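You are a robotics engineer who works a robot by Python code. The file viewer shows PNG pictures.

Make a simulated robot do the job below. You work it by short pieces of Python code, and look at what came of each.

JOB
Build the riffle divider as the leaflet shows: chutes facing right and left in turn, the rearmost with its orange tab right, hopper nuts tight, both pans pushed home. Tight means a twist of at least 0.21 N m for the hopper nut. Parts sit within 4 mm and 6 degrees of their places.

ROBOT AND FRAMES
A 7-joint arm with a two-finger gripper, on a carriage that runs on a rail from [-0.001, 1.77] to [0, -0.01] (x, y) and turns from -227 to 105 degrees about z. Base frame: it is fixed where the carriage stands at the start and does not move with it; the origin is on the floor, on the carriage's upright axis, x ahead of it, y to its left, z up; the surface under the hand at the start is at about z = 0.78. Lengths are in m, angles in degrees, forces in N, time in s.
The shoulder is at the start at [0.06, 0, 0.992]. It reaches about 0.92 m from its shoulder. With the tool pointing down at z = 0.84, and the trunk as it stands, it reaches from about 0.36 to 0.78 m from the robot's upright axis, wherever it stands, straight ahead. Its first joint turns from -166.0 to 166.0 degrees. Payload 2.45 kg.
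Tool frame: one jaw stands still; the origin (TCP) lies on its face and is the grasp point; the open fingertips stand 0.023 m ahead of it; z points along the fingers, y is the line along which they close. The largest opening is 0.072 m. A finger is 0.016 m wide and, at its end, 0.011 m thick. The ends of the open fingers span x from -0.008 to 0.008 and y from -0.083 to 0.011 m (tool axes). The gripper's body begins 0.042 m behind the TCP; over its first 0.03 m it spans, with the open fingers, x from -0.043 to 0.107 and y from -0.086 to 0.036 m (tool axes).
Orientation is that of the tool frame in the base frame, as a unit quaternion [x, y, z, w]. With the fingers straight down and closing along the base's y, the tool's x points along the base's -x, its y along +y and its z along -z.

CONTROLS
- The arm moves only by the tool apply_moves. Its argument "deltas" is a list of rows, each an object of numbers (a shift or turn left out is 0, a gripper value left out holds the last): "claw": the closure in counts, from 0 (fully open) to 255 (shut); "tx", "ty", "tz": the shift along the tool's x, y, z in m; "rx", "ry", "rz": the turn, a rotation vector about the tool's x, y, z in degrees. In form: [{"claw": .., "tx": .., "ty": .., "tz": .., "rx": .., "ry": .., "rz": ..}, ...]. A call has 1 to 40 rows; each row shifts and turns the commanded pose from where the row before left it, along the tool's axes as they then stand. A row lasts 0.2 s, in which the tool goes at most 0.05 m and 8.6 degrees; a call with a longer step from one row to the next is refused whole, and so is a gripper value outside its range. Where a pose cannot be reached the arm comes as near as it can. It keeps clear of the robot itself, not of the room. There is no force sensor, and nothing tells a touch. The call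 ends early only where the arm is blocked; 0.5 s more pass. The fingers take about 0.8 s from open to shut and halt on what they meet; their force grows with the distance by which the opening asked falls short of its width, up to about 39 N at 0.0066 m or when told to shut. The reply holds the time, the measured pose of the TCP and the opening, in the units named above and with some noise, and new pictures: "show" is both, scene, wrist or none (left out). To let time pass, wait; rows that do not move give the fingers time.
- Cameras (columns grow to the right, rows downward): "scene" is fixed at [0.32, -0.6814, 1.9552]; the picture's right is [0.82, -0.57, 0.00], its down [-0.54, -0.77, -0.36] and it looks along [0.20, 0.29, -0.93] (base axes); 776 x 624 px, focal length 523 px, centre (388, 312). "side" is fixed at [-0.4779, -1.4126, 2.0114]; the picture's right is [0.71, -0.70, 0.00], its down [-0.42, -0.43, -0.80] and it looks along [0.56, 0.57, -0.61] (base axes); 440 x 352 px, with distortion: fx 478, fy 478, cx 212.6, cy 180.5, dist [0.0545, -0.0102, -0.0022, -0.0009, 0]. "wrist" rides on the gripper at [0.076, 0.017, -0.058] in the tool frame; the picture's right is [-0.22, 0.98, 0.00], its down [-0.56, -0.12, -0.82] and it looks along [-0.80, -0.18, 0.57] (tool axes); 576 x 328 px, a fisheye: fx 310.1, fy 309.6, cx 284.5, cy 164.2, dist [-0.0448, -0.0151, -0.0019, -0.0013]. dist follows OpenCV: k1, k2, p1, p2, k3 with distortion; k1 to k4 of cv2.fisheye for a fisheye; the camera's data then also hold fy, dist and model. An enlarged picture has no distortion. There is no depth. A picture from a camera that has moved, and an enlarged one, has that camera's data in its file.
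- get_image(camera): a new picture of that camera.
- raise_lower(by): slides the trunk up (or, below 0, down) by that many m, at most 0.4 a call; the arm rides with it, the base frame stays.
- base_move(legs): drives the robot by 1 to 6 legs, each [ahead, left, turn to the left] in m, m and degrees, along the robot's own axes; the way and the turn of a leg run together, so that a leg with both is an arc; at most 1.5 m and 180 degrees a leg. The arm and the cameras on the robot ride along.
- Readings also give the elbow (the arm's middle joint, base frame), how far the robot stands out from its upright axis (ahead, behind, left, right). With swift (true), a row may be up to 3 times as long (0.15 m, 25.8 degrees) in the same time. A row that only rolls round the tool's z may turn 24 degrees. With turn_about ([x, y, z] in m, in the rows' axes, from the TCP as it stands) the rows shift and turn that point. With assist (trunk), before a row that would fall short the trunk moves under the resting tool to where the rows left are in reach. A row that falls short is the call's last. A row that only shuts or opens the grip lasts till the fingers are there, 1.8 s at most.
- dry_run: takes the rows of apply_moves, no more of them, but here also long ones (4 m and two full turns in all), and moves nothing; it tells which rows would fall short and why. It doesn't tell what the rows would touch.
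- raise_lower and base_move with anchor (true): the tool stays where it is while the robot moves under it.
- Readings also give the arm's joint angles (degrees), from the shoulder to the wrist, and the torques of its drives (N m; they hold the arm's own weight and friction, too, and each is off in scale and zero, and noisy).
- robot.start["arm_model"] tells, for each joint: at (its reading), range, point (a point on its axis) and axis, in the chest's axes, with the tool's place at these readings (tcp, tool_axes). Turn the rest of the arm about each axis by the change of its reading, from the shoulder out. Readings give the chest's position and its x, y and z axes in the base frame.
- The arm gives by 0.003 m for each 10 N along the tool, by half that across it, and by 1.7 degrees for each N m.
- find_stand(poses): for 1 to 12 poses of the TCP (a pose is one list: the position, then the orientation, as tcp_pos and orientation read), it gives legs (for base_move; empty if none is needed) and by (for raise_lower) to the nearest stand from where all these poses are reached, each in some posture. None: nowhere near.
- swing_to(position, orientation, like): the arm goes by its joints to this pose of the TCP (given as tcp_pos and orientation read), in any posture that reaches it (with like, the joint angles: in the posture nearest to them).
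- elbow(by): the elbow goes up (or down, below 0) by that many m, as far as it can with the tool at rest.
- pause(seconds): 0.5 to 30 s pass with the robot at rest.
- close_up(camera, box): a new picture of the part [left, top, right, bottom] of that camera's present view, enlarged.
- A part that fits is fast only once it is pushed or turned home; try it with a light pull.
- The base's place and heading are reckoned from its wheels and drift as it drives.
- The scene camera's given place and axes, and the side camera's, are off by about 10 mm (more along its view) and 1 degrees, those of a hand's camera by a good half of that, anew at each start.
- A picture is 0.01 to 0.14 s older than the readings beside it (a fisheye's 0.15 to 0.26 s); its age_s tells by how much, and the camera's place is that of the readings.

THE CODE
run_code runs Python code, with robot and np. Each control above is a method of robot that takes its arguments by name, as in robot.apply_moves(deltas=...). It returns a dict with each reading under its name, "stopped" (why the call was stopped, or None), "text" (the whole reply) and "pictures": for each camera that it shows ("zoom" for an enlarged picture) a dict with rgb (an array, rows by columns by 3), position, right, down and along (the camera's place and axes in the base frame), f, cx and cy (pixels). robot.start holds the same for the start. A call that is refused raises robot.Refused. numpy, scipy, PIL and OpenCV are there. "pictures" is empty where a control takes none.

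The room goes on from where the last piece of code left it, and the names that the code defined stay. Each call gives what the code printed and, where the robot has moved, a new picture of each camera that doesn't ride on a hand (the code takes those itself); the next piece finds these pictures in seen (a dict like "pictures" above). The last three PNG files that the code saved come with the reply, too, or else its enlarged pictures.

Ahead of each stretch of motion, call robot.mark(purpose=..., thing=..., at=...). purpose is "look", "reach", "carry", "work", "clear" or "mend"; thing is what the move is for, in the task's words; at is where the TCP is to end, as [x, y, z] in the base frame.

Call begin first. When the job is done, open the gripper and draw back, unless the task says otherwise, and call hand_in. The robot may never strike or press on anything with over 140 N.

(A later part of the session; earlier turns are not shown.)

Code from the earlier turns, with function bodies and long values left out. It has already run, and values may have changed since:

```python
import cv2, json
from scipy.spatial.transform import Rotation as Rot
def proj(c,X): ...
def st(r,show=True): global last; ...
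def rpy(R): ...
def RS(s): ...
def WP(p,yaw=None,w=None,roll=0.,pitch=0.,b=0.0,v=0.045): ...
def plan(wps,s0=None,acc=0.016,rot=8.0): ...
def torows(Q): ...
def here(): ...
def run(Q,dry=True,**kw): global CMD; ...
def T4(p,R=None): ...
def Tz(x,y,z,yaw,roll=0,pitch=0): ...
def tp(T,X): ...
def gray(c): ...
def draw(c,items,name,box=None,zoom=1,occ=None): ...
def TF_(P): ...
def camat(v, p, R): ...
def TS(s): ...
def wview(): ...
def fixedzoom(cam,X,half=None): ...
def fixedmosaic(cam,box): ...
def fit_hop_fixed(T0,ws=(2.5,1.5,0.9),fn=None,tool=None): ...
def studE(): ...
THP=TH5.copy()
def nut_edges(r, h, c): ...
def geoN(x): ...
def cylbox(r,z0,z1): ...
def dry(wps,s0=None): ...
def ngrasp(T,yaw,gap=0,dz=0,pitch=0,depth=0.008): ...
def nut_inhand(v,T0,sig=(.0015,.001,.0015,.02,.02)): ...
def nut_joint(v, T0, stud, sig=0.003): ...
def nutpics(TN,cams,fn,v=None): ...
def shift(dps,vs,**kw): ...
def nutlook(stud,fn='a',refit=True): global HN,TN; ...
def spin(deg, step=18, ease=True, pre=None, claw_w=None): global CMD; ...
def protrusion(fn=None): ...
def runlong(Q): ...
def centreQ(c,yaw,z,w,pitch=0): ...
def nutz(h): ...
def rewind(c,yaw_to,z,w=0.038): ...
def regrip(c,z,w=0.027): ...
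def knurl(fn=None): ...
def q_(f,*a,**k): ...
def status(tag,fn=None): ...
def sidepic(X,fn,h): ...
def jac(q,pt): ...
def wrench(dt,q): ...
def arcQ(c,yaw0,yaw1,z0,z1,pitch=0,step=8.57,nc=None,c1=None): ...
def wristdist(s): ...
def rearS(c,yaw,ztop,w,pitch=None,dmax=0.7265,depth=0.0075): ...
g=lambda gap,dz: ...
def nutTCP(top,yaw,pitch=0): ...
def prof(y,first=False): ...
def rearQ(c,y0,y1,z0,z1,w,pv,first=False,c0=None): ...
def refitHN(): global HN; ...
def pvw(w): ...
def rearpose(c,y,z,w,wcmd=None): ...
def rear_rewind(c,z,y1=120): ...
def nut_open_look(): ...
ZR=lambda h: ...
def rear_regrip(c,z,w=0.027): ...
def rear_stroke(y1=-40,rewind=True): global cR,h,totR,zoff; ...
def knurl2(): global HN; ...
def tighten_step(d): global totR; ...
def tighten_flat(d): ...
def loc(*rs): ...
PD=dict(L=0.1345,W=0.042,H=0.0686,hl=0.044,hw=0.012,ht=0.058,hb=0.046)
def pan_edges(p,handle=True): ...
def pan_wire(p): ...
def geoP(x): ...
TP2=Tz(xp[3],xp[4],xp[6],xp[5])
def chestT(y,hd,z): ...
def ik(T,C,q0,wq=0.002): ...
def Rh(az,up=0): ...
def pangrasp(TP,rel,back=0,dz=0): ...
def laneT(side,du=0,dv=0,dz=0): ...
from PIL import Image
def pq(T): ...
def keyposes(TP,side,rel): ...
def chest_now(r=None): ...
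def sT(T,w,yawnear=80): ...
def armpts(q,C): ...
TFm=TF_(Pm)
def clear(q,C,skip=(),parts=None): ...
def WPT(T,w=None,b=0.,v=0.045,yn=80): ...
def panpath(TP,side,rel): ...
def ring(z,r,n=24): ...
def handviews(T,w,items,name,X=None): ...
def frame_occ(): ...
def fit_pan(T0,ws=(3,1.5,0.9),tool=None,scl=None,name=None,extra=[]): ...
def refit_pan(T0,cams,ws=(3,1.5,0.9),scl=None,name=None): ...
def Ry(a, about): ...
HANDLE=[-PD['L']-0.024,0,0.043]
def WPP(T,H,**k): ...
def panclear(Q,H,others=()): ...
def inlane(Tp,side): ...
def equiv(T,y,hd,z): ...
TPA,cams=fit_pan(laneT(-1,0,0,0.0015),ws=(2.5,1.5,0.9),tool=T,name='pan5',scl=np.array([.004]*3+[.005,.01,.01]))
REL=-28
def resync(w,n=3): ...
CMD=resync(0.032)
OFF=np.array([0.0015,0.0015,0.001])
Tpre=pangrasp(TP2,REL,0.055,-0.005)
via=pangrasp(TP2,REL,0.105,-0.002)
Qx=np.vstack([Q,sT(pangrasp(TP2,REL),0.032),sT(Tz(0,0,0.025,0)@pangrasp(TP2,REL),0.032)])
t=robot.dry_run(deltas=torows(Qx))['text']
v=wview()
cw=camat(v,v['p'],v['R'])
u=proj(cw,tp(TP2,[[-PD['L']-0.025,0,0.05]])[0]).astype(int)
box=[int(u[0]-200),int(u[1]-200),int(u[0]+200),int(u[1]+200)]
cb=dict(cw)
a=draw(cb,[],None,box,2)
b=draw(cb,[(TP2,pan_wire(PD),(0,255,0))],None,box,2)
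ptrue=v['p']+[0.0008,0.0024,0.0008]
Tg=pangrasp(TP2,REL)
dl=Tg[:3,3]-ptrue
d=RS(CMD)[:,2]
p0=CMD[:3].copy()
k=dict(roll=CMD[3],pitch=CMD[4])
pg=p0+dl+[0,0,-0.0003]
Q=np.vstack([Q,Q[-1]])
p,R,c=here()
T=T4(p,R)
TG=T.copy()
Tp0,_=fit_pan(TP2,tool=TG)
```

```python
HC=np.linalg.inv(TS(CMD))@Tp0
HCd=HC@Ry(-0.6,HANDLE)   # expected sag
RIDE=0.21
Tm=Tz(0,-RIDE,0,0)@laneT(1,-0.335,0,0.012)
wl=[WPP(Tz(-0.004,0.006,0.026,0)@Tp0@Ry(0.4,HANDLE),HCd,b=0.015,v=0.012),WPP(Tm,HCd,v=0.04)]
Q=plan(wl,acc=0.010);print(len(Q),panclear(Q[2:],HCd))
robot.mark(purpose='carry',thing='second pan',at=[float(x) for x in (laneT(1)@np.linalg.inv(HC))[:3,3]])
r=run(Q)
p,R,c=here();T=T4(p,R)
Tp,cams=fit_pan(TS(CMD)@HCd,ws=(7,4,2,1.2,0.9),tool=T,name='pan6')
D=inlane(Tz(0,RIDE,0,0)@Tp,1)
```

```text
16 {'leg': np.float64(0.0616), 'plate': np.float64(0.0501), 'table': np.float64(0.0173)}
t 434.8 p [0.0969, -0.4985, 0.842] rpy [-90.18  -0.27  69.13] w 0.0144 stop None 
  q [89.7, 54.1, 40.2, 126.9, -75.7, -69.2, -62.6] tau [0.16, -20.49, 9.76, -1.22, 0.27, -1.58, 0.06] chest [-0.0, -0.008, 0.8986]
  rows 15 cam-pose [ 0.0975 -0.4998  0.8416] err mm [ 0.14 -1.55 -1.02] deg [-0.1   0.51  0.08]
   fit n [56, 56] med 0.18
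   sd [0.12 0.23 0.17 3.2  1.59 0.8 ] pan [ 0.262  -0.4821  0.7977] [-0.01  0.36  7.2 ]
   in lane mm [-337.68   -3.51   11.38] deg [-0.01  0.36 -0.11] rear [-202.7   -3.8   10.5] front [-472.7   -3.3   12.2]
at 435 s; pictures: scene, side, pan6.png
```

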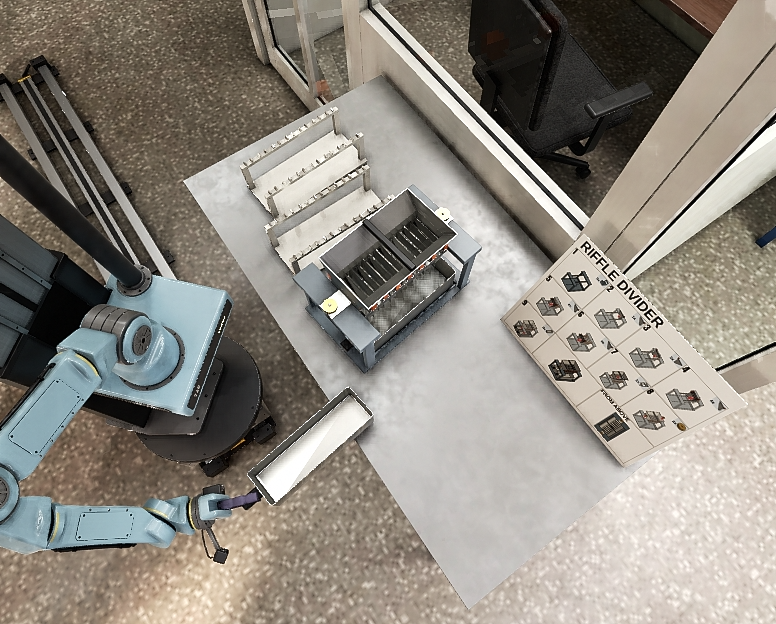

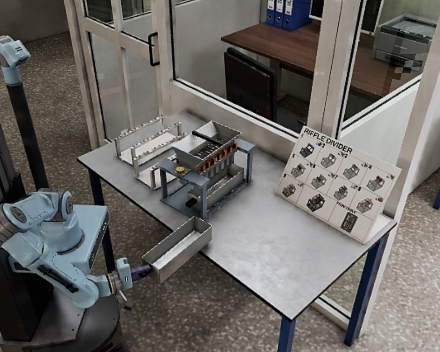

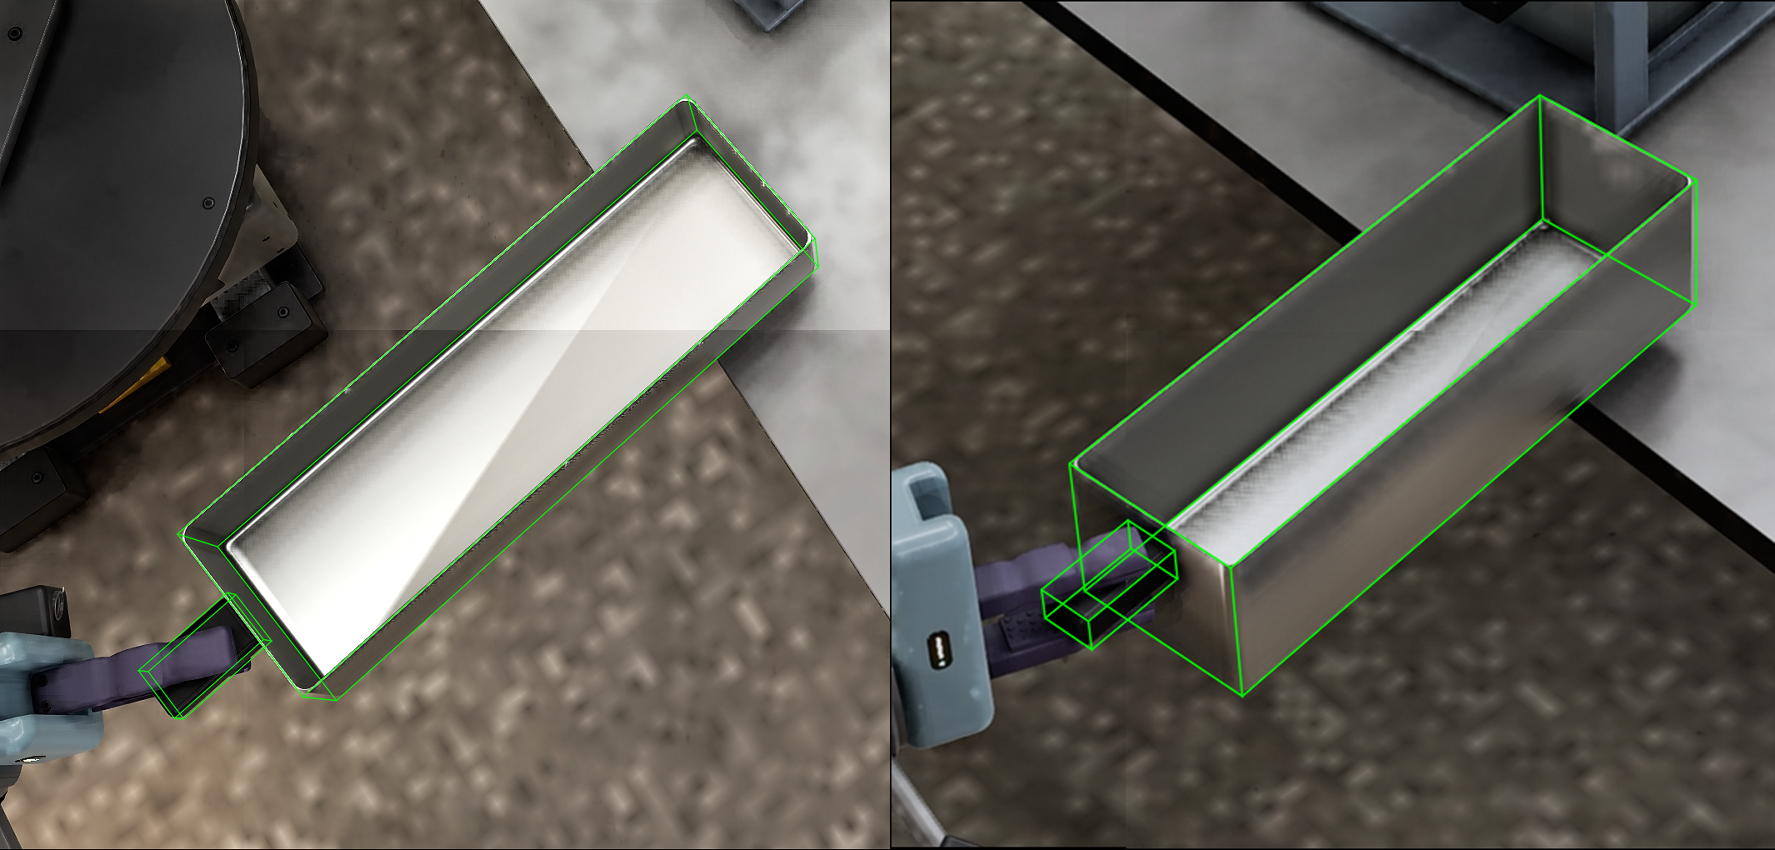

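```python
hd=np.radians(last['robot x, y, heading'][2]);dy=0.2135
Cb=chest_now();pb,Rb_,_=here();Tpb=Tp.copy()
robot.mark(purpose='carry',thing='second pan',at=[float(x) for x in CMD[:3]+[0,dy,0]])
r=st(robot.base_move(legs=[[float(dy*np.sin(hd)),float(dy*np.cos(hd)),0]]));print(r['robot x, y, heading'])
p,R,c=here();T=T4(p,R);M=T@np.linalg.inv(T4(pb,Rb_));print('moved',(p-pb).round(4),rpy(R)-rpy(Rb_))
CMD=sT(M@TS(CMD),0)
Tp,cams=fit_pan(M@Tpb,ws=(7,4,2,1.2,0.9),tool=T,name='pan7')
D=inlane(Tp,1)
```

```text
t 436.6 p [0.098, -0.2842, 0.8418] rpy [-90.75  -0.37  69.38] w 0.0144 stop None 
  q [89.7, 54.5, 40.3, 126.8, -75.6, -69.5, -62.8] tau [-0.03, -20.22, 9.26, -1.08, 0.39, -1.54, -0.01] chest [-0.0004, 0.2073, 0.8994]
[0.0007, 0.2052, -48.1]
moved [ 0.0025  0.2157 -0.0007] [-0.4565  0.0433  0.1515]
   fit n [56, 56] med 0.13
   sd [0.13 0.21 0.19 2.55 1.67 1.07] pan [ 0.2638 -0.2674  0.7987] [-0.2  -0.04  7.51]
   in lane mm [-335.28    0.84   12.33] deg [-0.2  -0.04  0.2 ] rear [-200.3    1.3   12.4] front [-470.3    0.4   12.2]
at 437 s; pictures: scene, side, pan7.png
```

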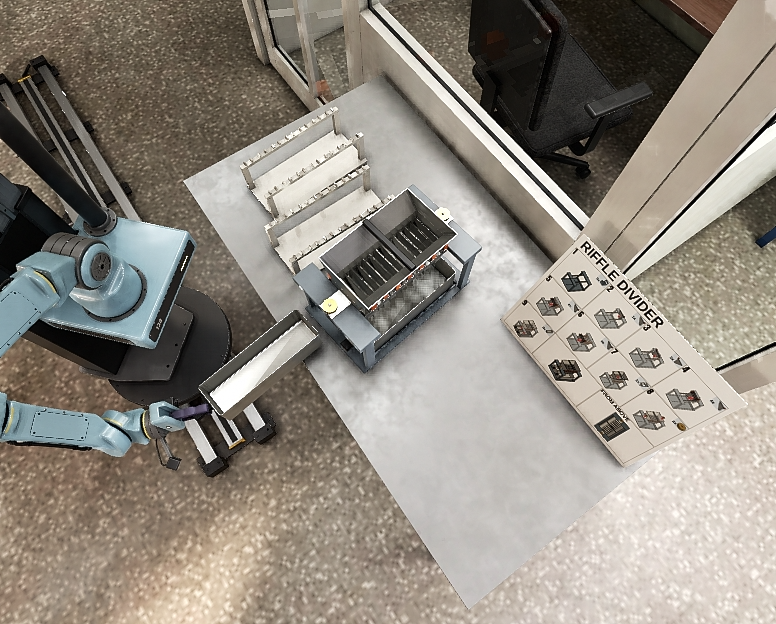

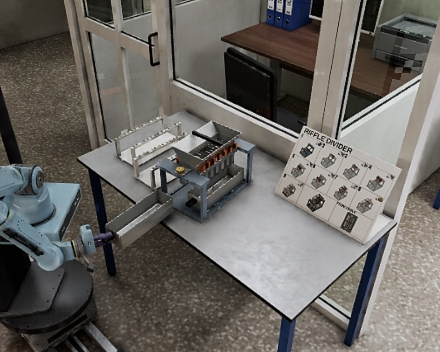

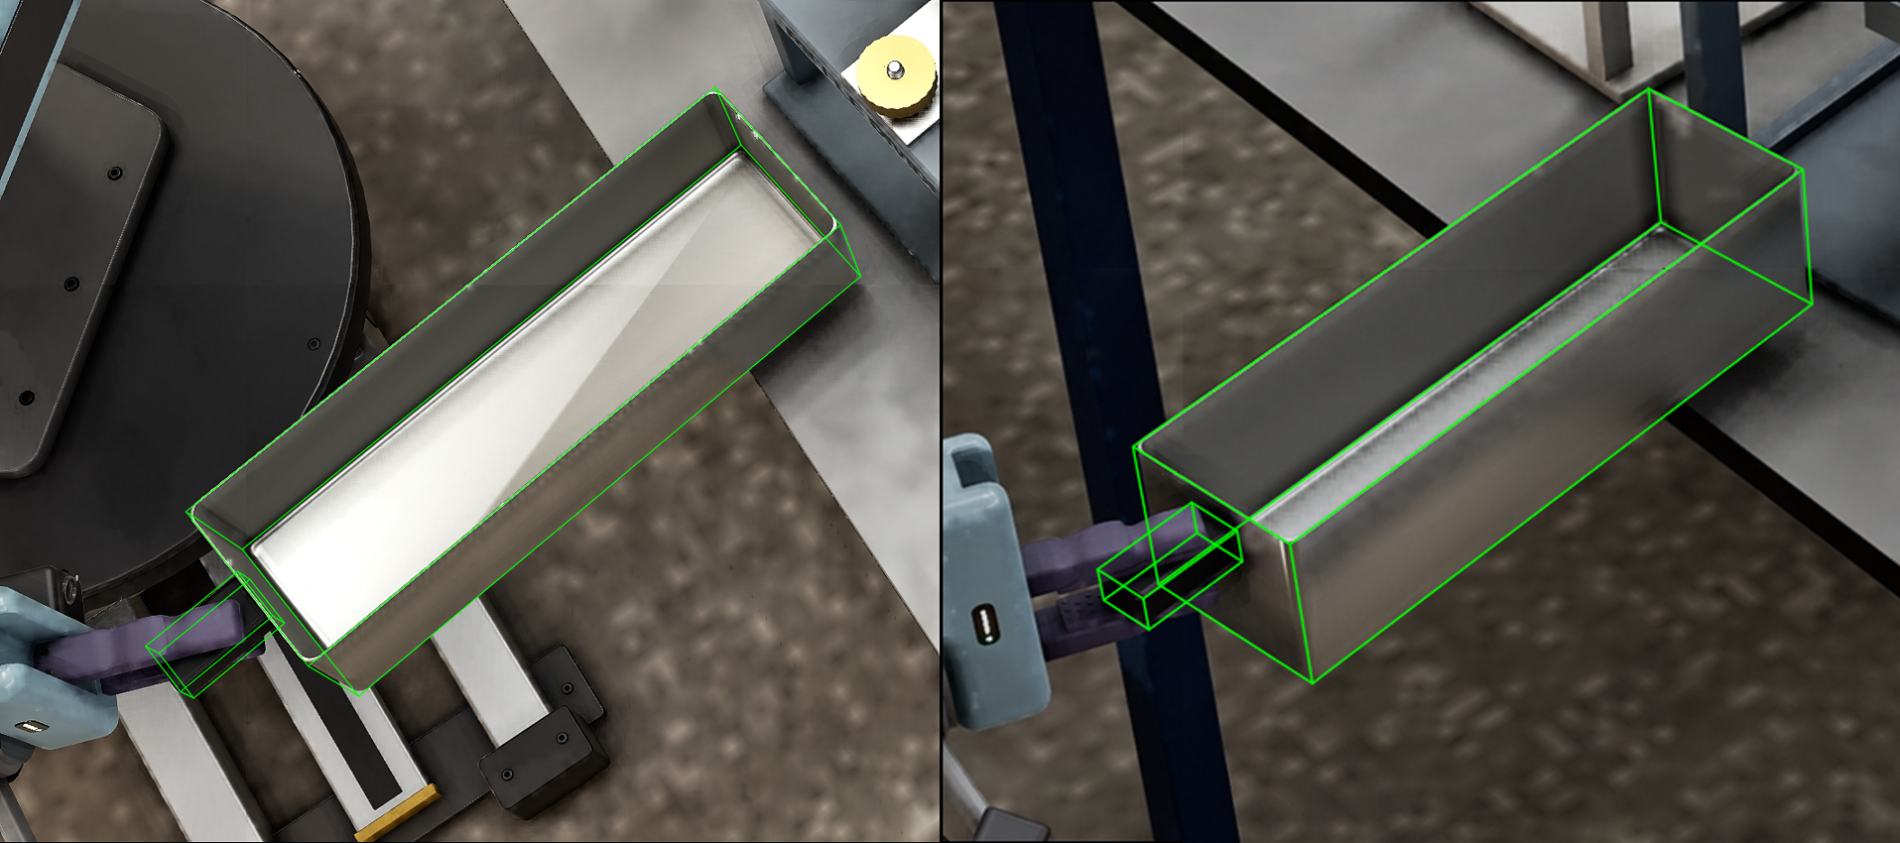

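```python
HC=np.linalg.inv(TS(CMD))@Tp
wl=[WPP(laneT(1,-0.30,0,0.0065),HC,b=0.012,v=0.014),WPP(laneT(1,-0.25,0,0.005),HC,b=0.01,v=0.012),WPP(laneT(1,-0.09,0,0.0045),HC,v=0.025)]
Q=plan(wl,acc=0.008);print(len(Q),panclear(Q,HC,[('pan1',TPA,[-.18,-.043,0],[.136,.043,.069])]))
Qx=np.vstack([Q,sT(laneT(1,0.003)@np.linalg.inv(HC),0)]);t=robot.dry_run(deltas=torows(Qx))['text'];print(t);assert 'every row' in t
robot.mark(purpose='work',thing='second pan (push home)',at=[float(x) for x in (laneT(1)@np.linalg.inv(HC))[:3,3]])
r=run(Q)
p,R,c=here();T=T4(p,R)
EX=[(TPA,[([-.135,-.042,0],[.135,.042,.0686])])]
Tp,cams=fit_pan(TS(CMD)@HC,ws=(4,2.5,1.5,0.9),tool=T,name='pan8',scl=np.array([.004]*3+[.005,.005,.005]),extra=EX)
D=inlane(Tp,1)
```

```text
16 {'leg': np.float64(0.0047), 'plate': np.float64(0.0045), 'table': np.float64(0.0098), 'pan1': np.float64(0.0056)}
every row is in reach
t 439.8 p [0.3431, -0.2548, 0.8318] rpy [-90.66  -0.53  69.45] w 0.0144 stop None 
  q [59.6, 60.6, 48.8, 130.6, -32.1, -67.0, -95.9] tau [-1.04, -20.33, 9.45, -0.79, -0.2, -1.0, -0.07] chest [0.0006, 0.2063, 0.8972]
  rows 15 cam-pose [ 0.3429 -0.253   0.8321] err mm [-0.38 -1.29 -2.18] deg [-0.07  0.2   0.24]
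   fit n [18, 26] med 0.3
   sd [0.35 0.49 0.55 3.52 4.05 3.36] pan [ 0.5068 -0.2356  0.7888] [-0.04 -0.23  7.39]
   in lane mm [-90.22   1.55   2.46] deg [-0.04 -0.23  0.08] rear [44.8  1.7  3. ] front [-225.2    1.4    1.9]
at 440 s; pictures: scene, side, pan8.png
```

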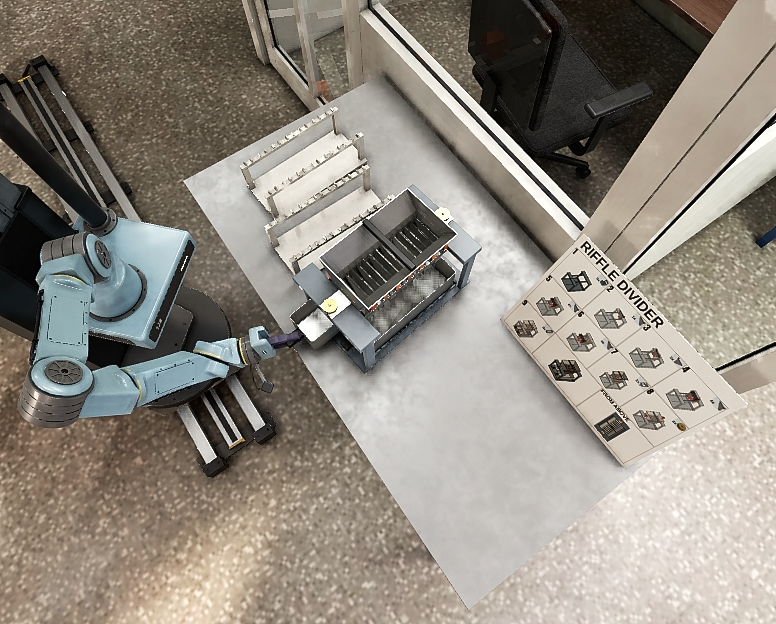

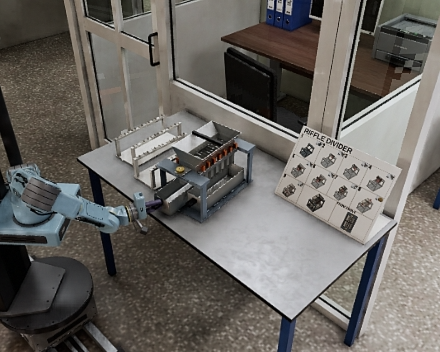

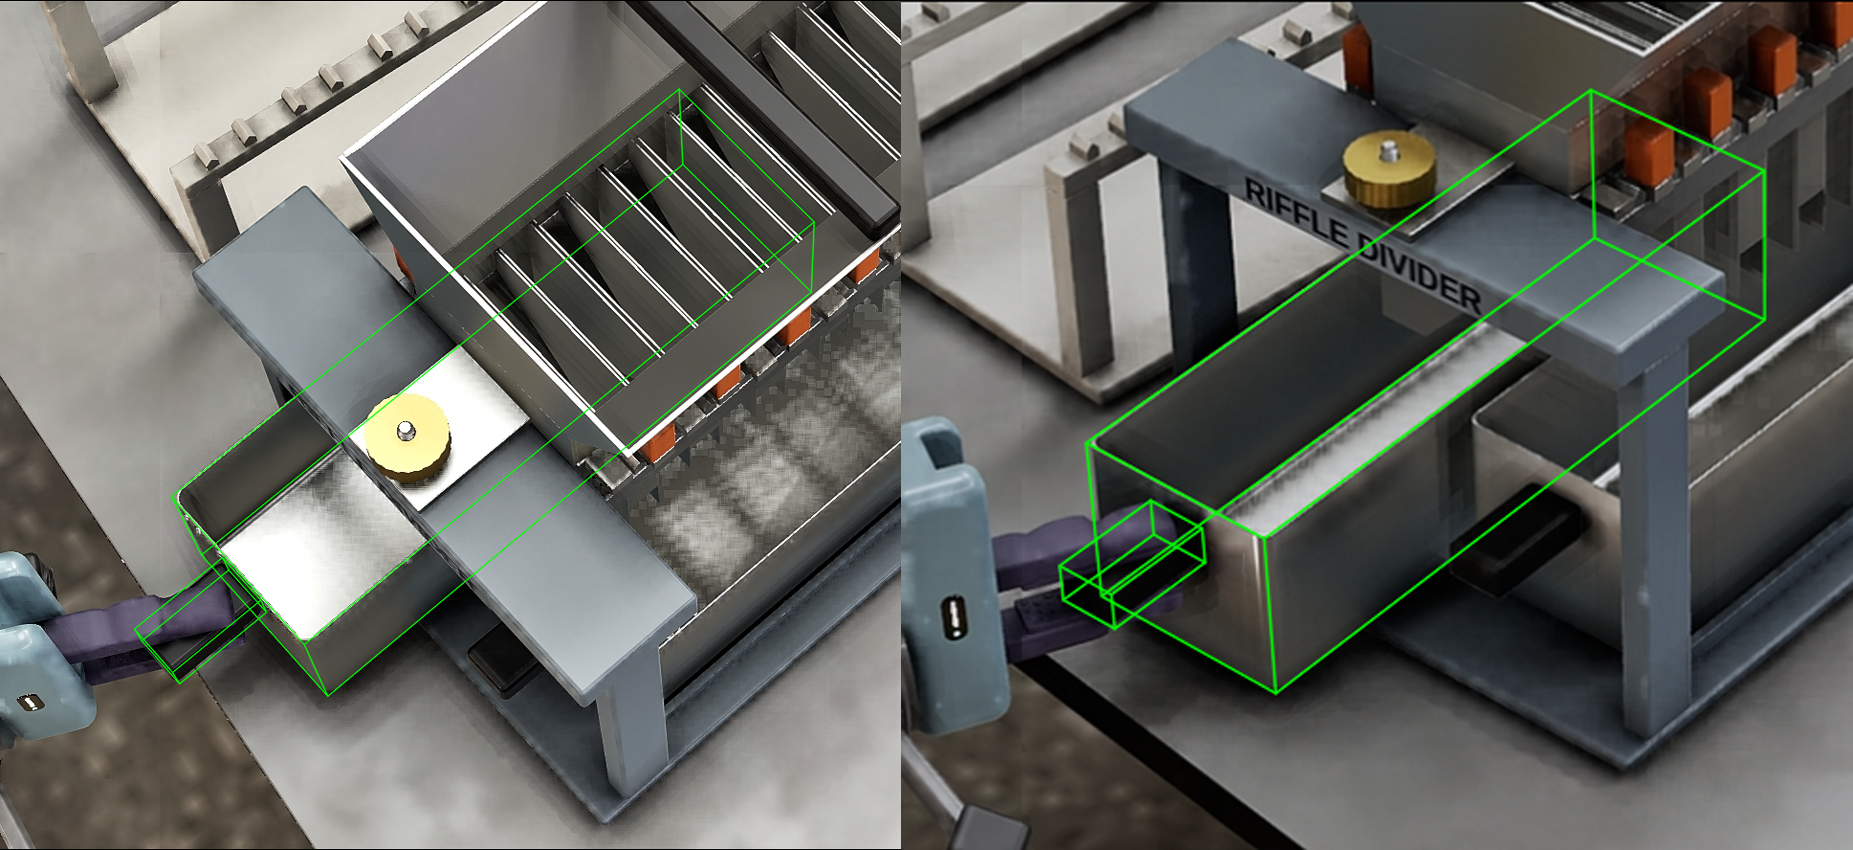

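```python
HC=np.linalg.inv(TS(CMD))@Tp;tauF=np.array(last['joint torques']);pF=here()[0];TpF=Tp.copy()
wl=[WPP(laneT(1,-0.012,0.0002,0.0018),HC,b=0.004,v=0.02),WPP(laneT(1,0.003,0.0002,0.0012),HC,v=0.004)]
Q=plan(wl,acc=0.008)
r=run(Q)
p,R,c=here();T=T4(p,R)
print('dtau',np.array(last['joint torques'])-tauF,'tool travel (frame axes)',(TFm[:3,:3].T@(p-pF)*1000).round(1))
Tp,cams=fit_pan(laneT(1,0.0008,0.0005,0.0016),ws=(3,2,1.2,0.9),tool=T,name='pan9',scl=np.array([.004,.002,.001]+[.003,.003,.003]),extra=EX)
D=inlane(Tp,1)
c=robot.get_image(camera='wrist')['pictures']['wrist'];Image.fromarray(np.rot90(c['rgb'],-1)).resize((656,1152),Image.LANCZOS).save('w5.png')
```

```text
t 441.9 p [0.4327, -0.2432, 0.8315] rpy [-90.41  -0.31  69.27] w 0.0144 stop None 
  q [47.1, 62.4, 50.6, 124.7, -19.4, -67.7, -101.3] tau [-3.08, -19.09, 10.09, -0.46, -0.52, -0.3, -0.08] chest [-0.0002, 0.2074, 0.8972]
  rows 9 cam-pose [ 0.4319 -0.2427  0.8314] err mm [-4.1  -1.71 -2.22] deg [-0.07  0.21  0.2 ]
dtau [-2.04  1.24  0.64  0.33 -0.32  0.7  -0.01] tool travel (frame axes) [89.7 -1.1 -0.6]
   fit n [0, 13] med 0.32
   sd [1.03 0.99 0.9  2.93 2.94 2.93] pan [ 0.597  -0.2245  0.788 ] [-0.04  0.    7.32]
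   in lane mm [0.62 0.99 1.65] deg [-0.04  0.    0.  ] rear [135.6   1.    1.6] front [-134.4    1.     1.7]
at 442 s; pictures: scene, side, pan9.png, w5.png
```

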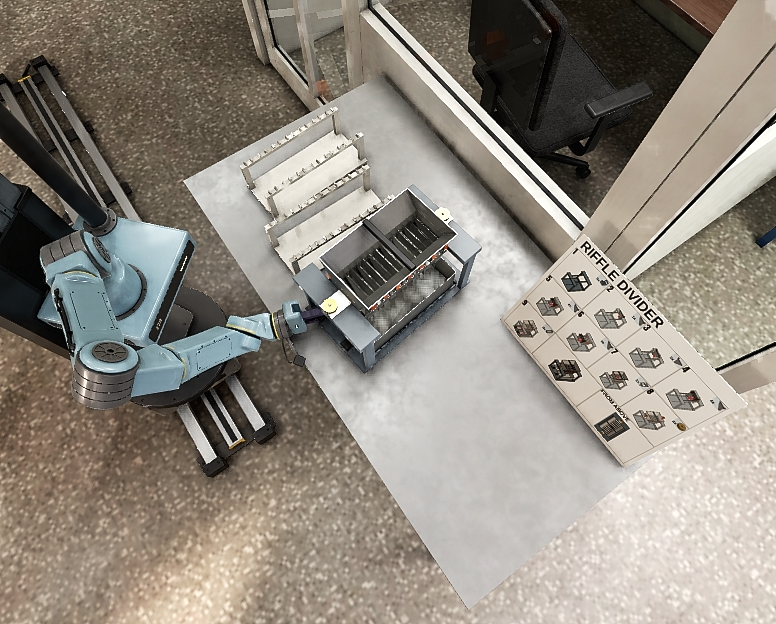

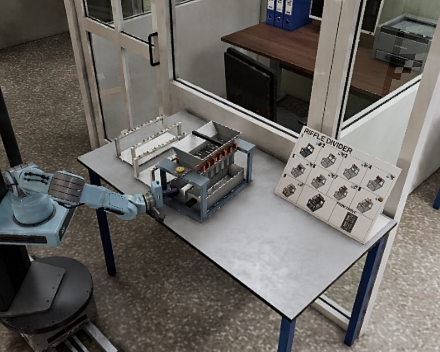

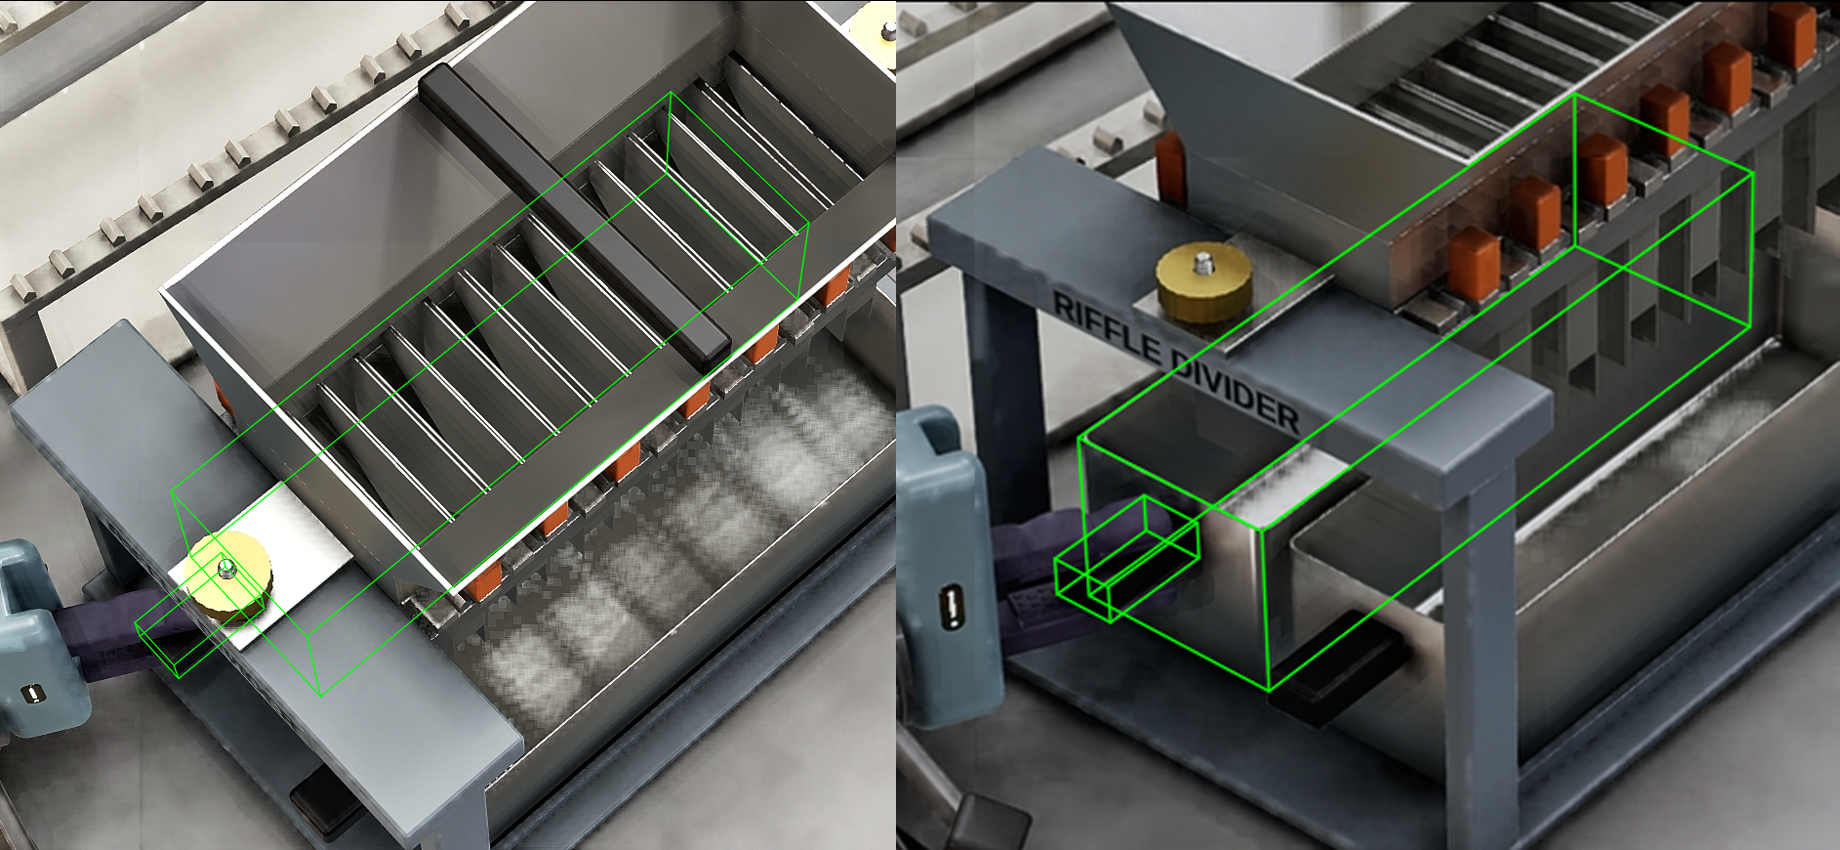

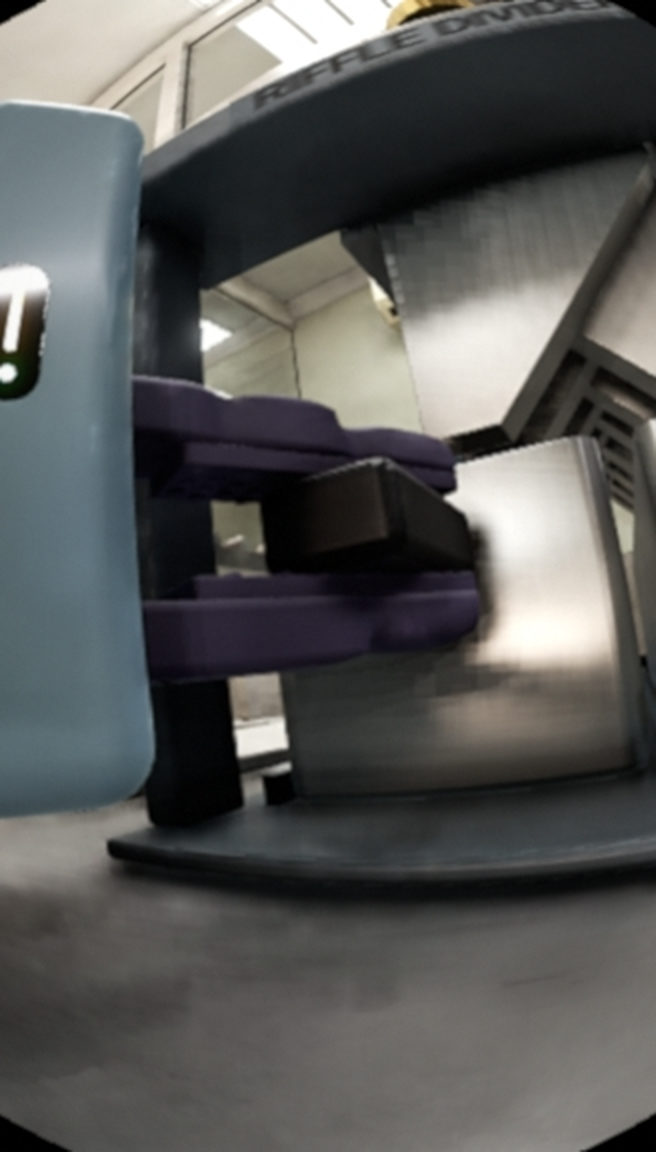

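```python
X0=tp(TFm,[[-0.133,0,-0.1755+0.05]])[0]
cz=fixedzoom('side',X0,24);cz['rgb']=(255*(cz['rgb']/255.)**0.6).astype(np.uint8)
zr=-0.1755+0.0016+0.0686;uf=0.0015+0.0008-PD['L']
E=[([uf,-.1,zr],[uf,.1,zr])]
a=draw(cz,[],None,zoom=2);b=draw(cz,[(TFm,E,(0,255,0))],None,zoom=2)
Image.fromarray(np.hstack([a,b])).save('flush.png')
def rim_u(c,vs):
    g=gray(c);out=[]
    from scipy.ndimage import map_coordinates
    us=np.linspace(-0.006,0.006,121)
    pr=np.mean([map_coordinates(g,proj(c,tp(TFm,np.c_[uf+us,np.full(121,v_),np.full(121,zr)]))[:,::-1].T,order=1) for v_ in vs],0)
    return us,pr
for nm,vs in(('left',np.linspace(.012,.04,10)),('left2',np.linspace(.055,.08,10)),('right',np.linspace(-.04,-.012,10))):
    us,pr=rim_u(cz,vs);gr=np.gradient(pr);print(nm,'peak',round(us[np.argmax(pr-np.convolve(np.pad(pr,15,'edge'),np.ones(31)/31,'valid'))]*1000,2),pr[::8].round(0))
```

```text
left peak 0.0 [107. 113. 119. 127. 135. 145. 143. 157. 155. 142. 147. 146. 143. 141. 142. 143.]
left2 peak -0.1 [ 75.  74.  78.  83.  86.  90.  92. 163. 122.  52.  67.  66.  70.  75.  76.  78.]
right peak -0.3 [137. 140. 144. 147. 149. 149. 144. 159. 106.  74.  83.  82.  85.  89.  90.  92.]
at 442 s; pictures: flush.png
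```

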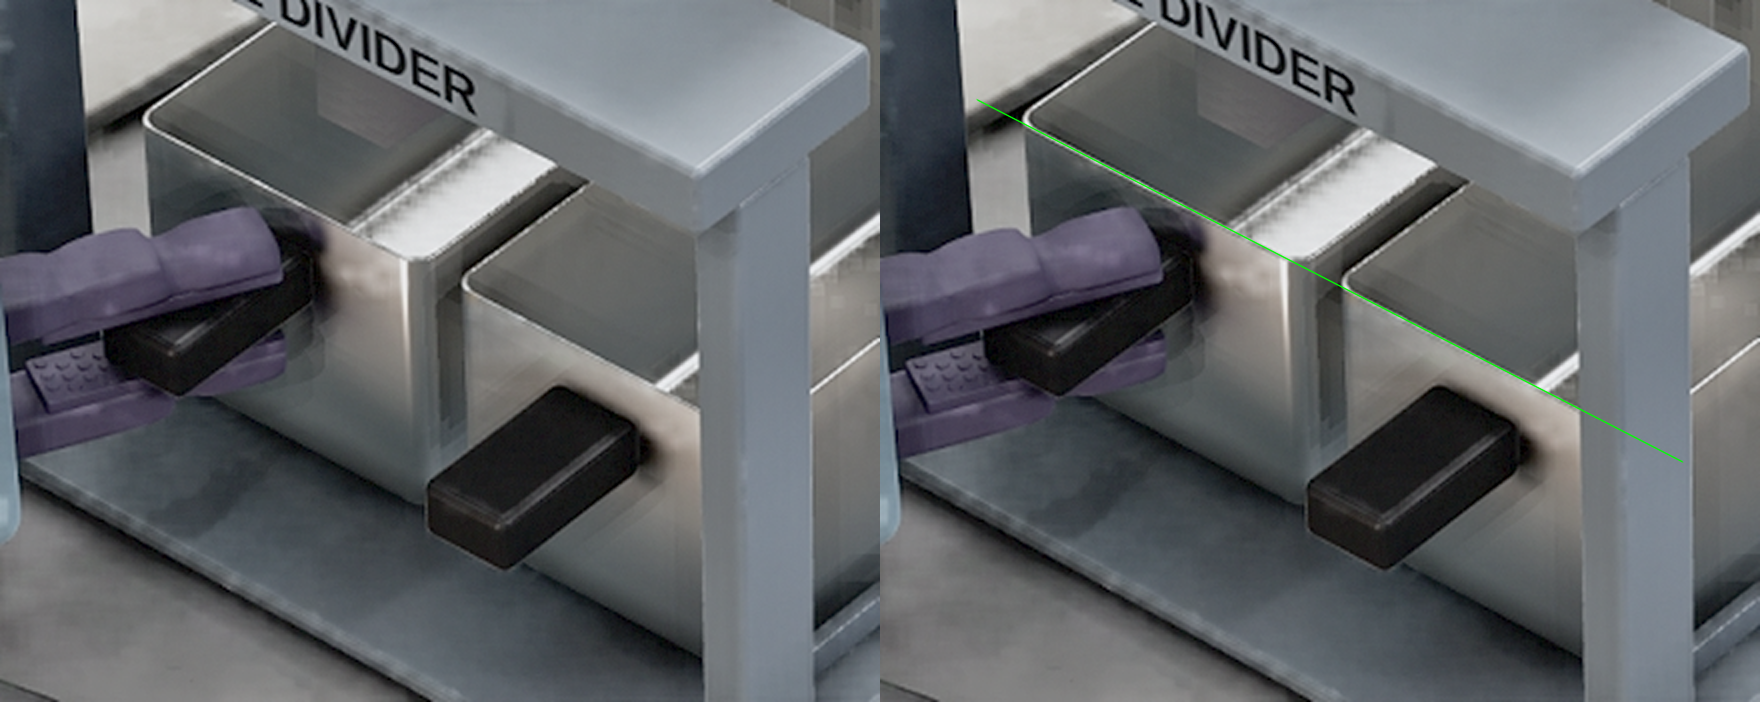

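```python
s1=CMD.copy();s1[6]=0.032
d=RS(CMD)[:,2].copy();d[2]=0;d/=np.linalg.norm(d);k=dict(roll=-90,pitch=0)
pe=s1[:3]-d*0.06-TFm[:3,0]*0.085+[0,0,0.03]
wl=[WP(s1[:3]+[0,0,-0.0022]-d*0.002,b=0.001,v=0.005,**k),WP(s1[:3]+[0,0,-0.0027]-d*0.06,w=0.04,b=0.012,v=0.022,**k),WP(pe,w=0.072,v=0.035,**k)]
Q=np.vstack([CMD,plan(wl,s1)]);print(Q.round(4))
robot.mark(purpose='clear',thing='second pan',at=[float(x) for x in pe])
r=run(Q)
p,R,c=here();T=T4(p,R)
TPB,cams=fit_pan(laneT(1,0.0008,0.0005,0.0016),ws=(3,2,1.2,0.9),tool=T,scl=np.array([.004,.002,.001]+[.003,.003,.003]),extra=EX);D=inlane(TPB,1)
TPA2,cams=fit_pan(TPA,ws=(2.5,1.5,0.9),tool=T,scl=np.array([.004]*3+[.005,.01,.01]));D=inlane(TPA2,-1)
cz=fixedzoom('side',X0,24);cz['rgb']=(255*(cz['rgb']/255.)**0.6).astype(np.uint8)
for nm,vs in(('left2',np.linspace(.055,.08,10)),('right',np.linspace(-.04,-.012,10))):
    us,pr=rim_u(cz,vs);print(nm,'peak',round(us[np.argmax(pr-np.convolve(np.pad(pr,15,'edge'),np.ones(31)/31,'valid'))]*1000,2))
TH2,cams=fit_hop_fixed(THP);print('hopper vs earlier',(np.linalg.inv(THP)@TH2)[:3,3].round(4),Rot.from_matrix((np.linalg.inv(THP)@TH2)[:3,:3]).as_rotvec(degrees=True).round(2))
c1=fixedmosaic('scene',[285,165,495,385]);Image.fromarray(c1['rgb']).save('final_scene.png')
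c2=fixedmosaic('side',[148,112,262,230]);Image.fromarray(c2['rgb']).resize((c2['rgb'].shape[1]*3//2,c2['rgb'].shape[0]*3//2),Image.LANCZOS).save('final_side.png')
c=robot.get_image(camera='wrist')['pictures']['wrist'];Image.fromarray(np.rot90(c['rgb'],-1)).resize((656,1152),Image.LANCZOS).save('w6.png')
```

```text
[[  0.436   -0.241    0.8336 -90.6383  -0.4762  69.0451   0.    ]
 [  0.436   -0.241    0.8336 -90.6383  -0.4762  69.0451   0.032 ]
 [  0.4287  -0.2382   0.8314 -90.       0.      69.0451   0.0328]
 [  0.4094  -0.2308   0.8312 -90.       0.      69.0451   0.0357]
 [  0.3892  -0.2231   0.8311 -90.       0.      69.0451   0.0387]
 [  0.3612  -0.2219   0.8382 -90.       0.      69.0451   0.0471]
 [  0.3295  -0.226    0.8505 -90.       0.      69.0451   0.0592]
 [  0.3055  -0.2291   0.8598 -90.       0.      69.0451   0.0683]
 [  0.2957  -0.2303   0.8636 -90.       0.      69.0451   0.072 ]]
t 444.7 p [0.2956, -0.2309, 0.8621] rpy [-89.52   0.26  69.09] w 0.0711 stop None 
  q [67.5, 54.3, 50.3, 138.0, -34.5, -66.8, -94.0] tau [-0.38, -17.88, 8.77, -1.19, -0.26, -1.08, -0.13] chest [-0.0015, 0.2066, 0.8987]
  rows 8 cam-pose [ 0.2949 -0.2319  0.8616] err mm [-0.82 -1.54 -2.04] deg [-0.1   0.42  0.03]
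   fit n [0, 12] med 0.31
   sd [1.04 0.99 0.9  2.93 2.94 2.94] pan [ 0.5969 -0.2245  0.788 ] [-0.03  0.    7.3 ]
   in lane mm [0.59 1.   1.65] deg [-0.03  0.   -0.01] rear [135.6   1.    1.6] front [-134.4    1.     1.7]
   fit n [22, 31] med 0.11
   sd [0.3  0.35 0.37 4.34 2.22 1.4 ] pan [ 0.6089 -0.3165  0.7879] [ 0.01 -0.15  7.23]
   in lane mm [0.73 0.64 1.56] deg [ 0.01 -0.15 -0.08] rear [135.7   0.5   1.9] front [-134.3    0.8    1.2]
left2 peak 0.0
right peak -0.3
   fit n [82, 73] med 0.48
   sd [0.14 0.12 0.21 1.27 1.   0.71]
hopper vs earlier [ 0.0006 -0.0003  0.0004] [-0.01 -0.21 -0.09]
at 445 s; pictures: scene, side, final_scene.png, final_side.png, w6.png
```

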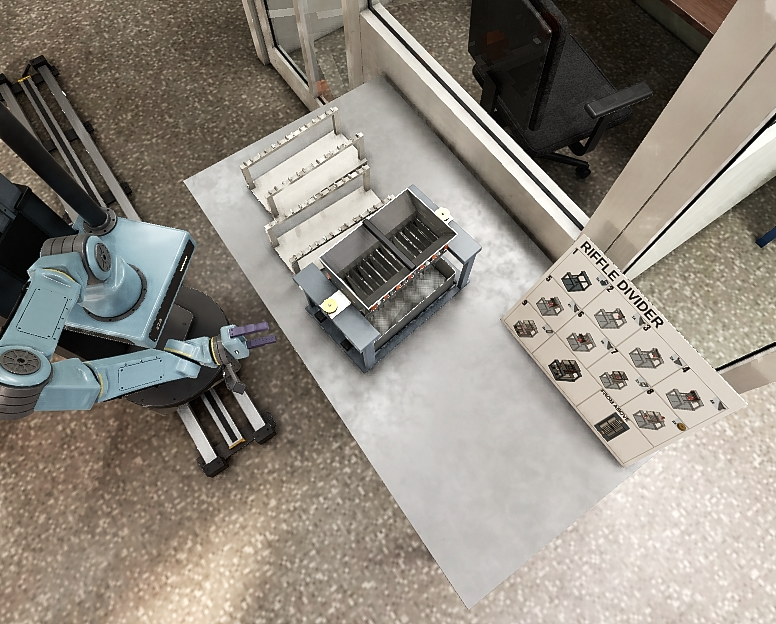

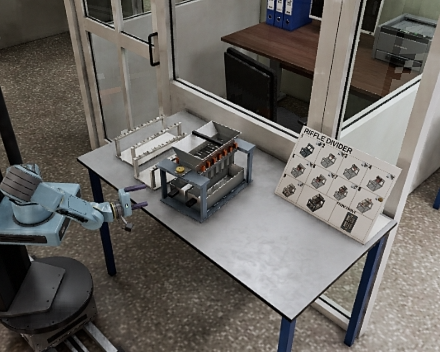

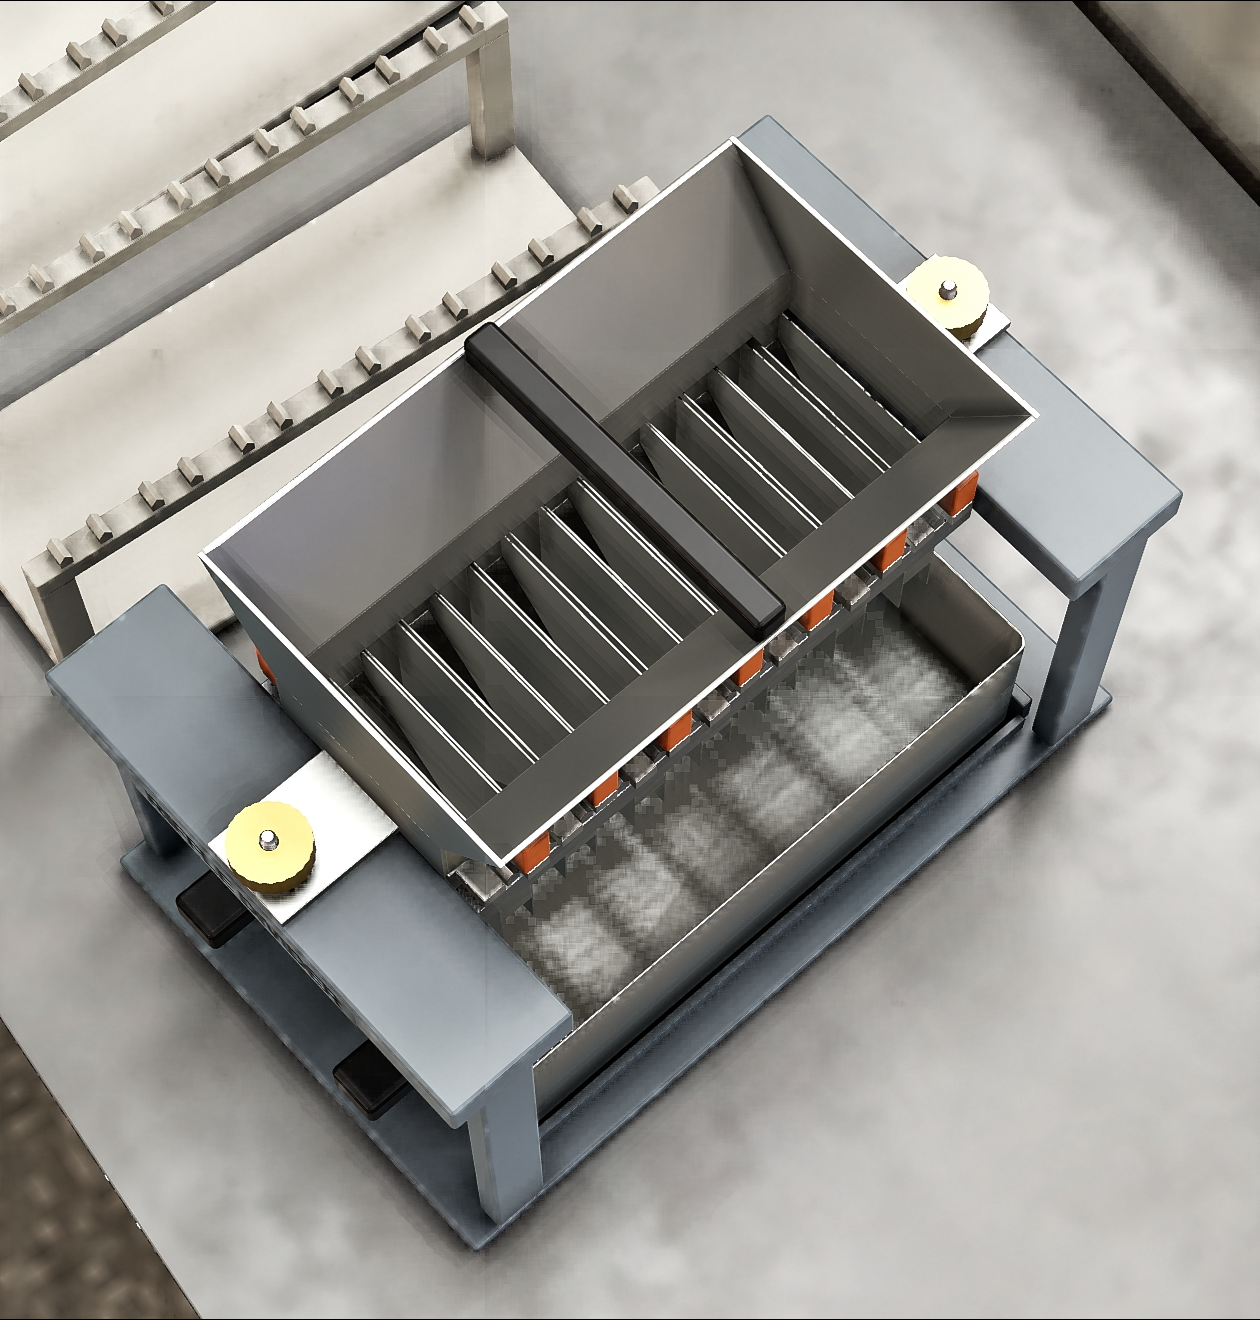

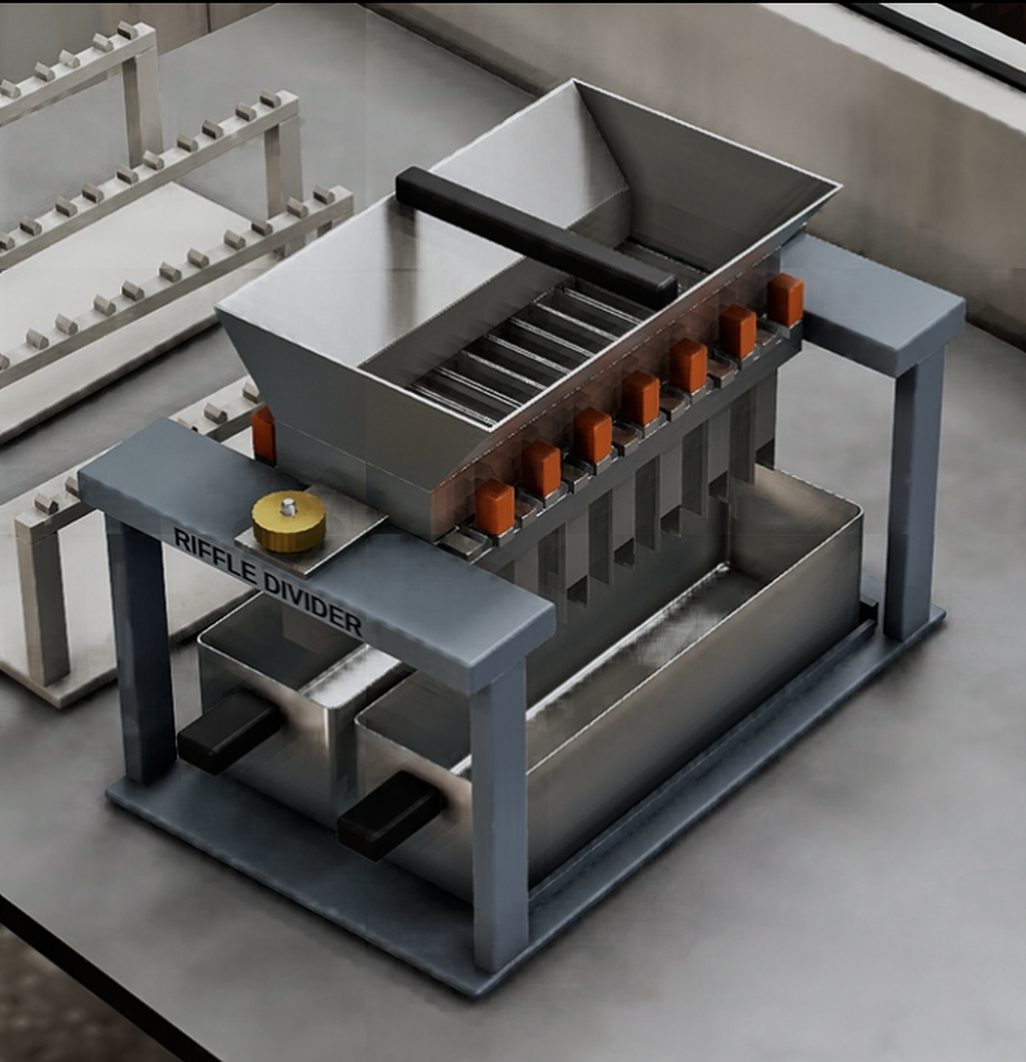

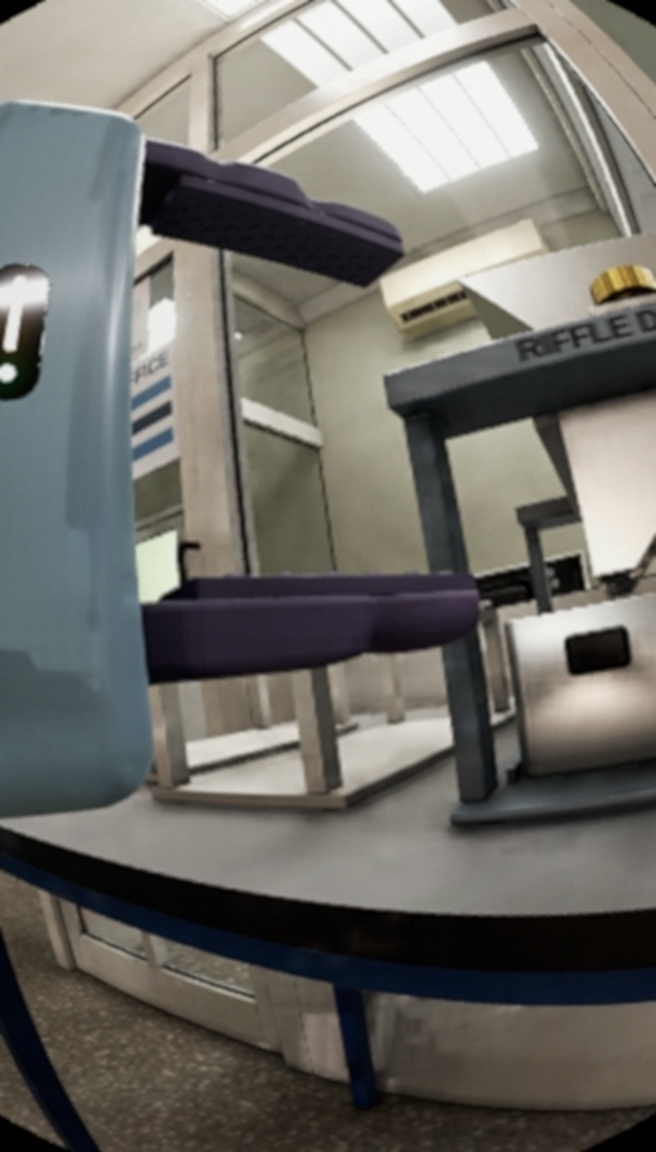

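```python
a=robot.start['pictures']['scene']['rgb'];b=robot.get_image(camera='scene')['pictures']['scene']['rgb']
mix=np.dstack([cv2.cvtColor(a,cv2.COLOR_RGB2GRAY)]+[cv2.cvtColor(b,cv2.COLOR_RGB2GRAY)]*2)
Image.fromarray(np.hstack([a[40:624,160:776],mix[40:624,160:776]])).resize((1848,876),Image.LANCZOS).save('cmp.png')
c1=fixedmosaic('scene',[495,230,755,470]);Image.fromarray(c1['rgb']).save('leaf.png')
```

```text
at 445 s; pictures: cmp.png, leaf.png
```

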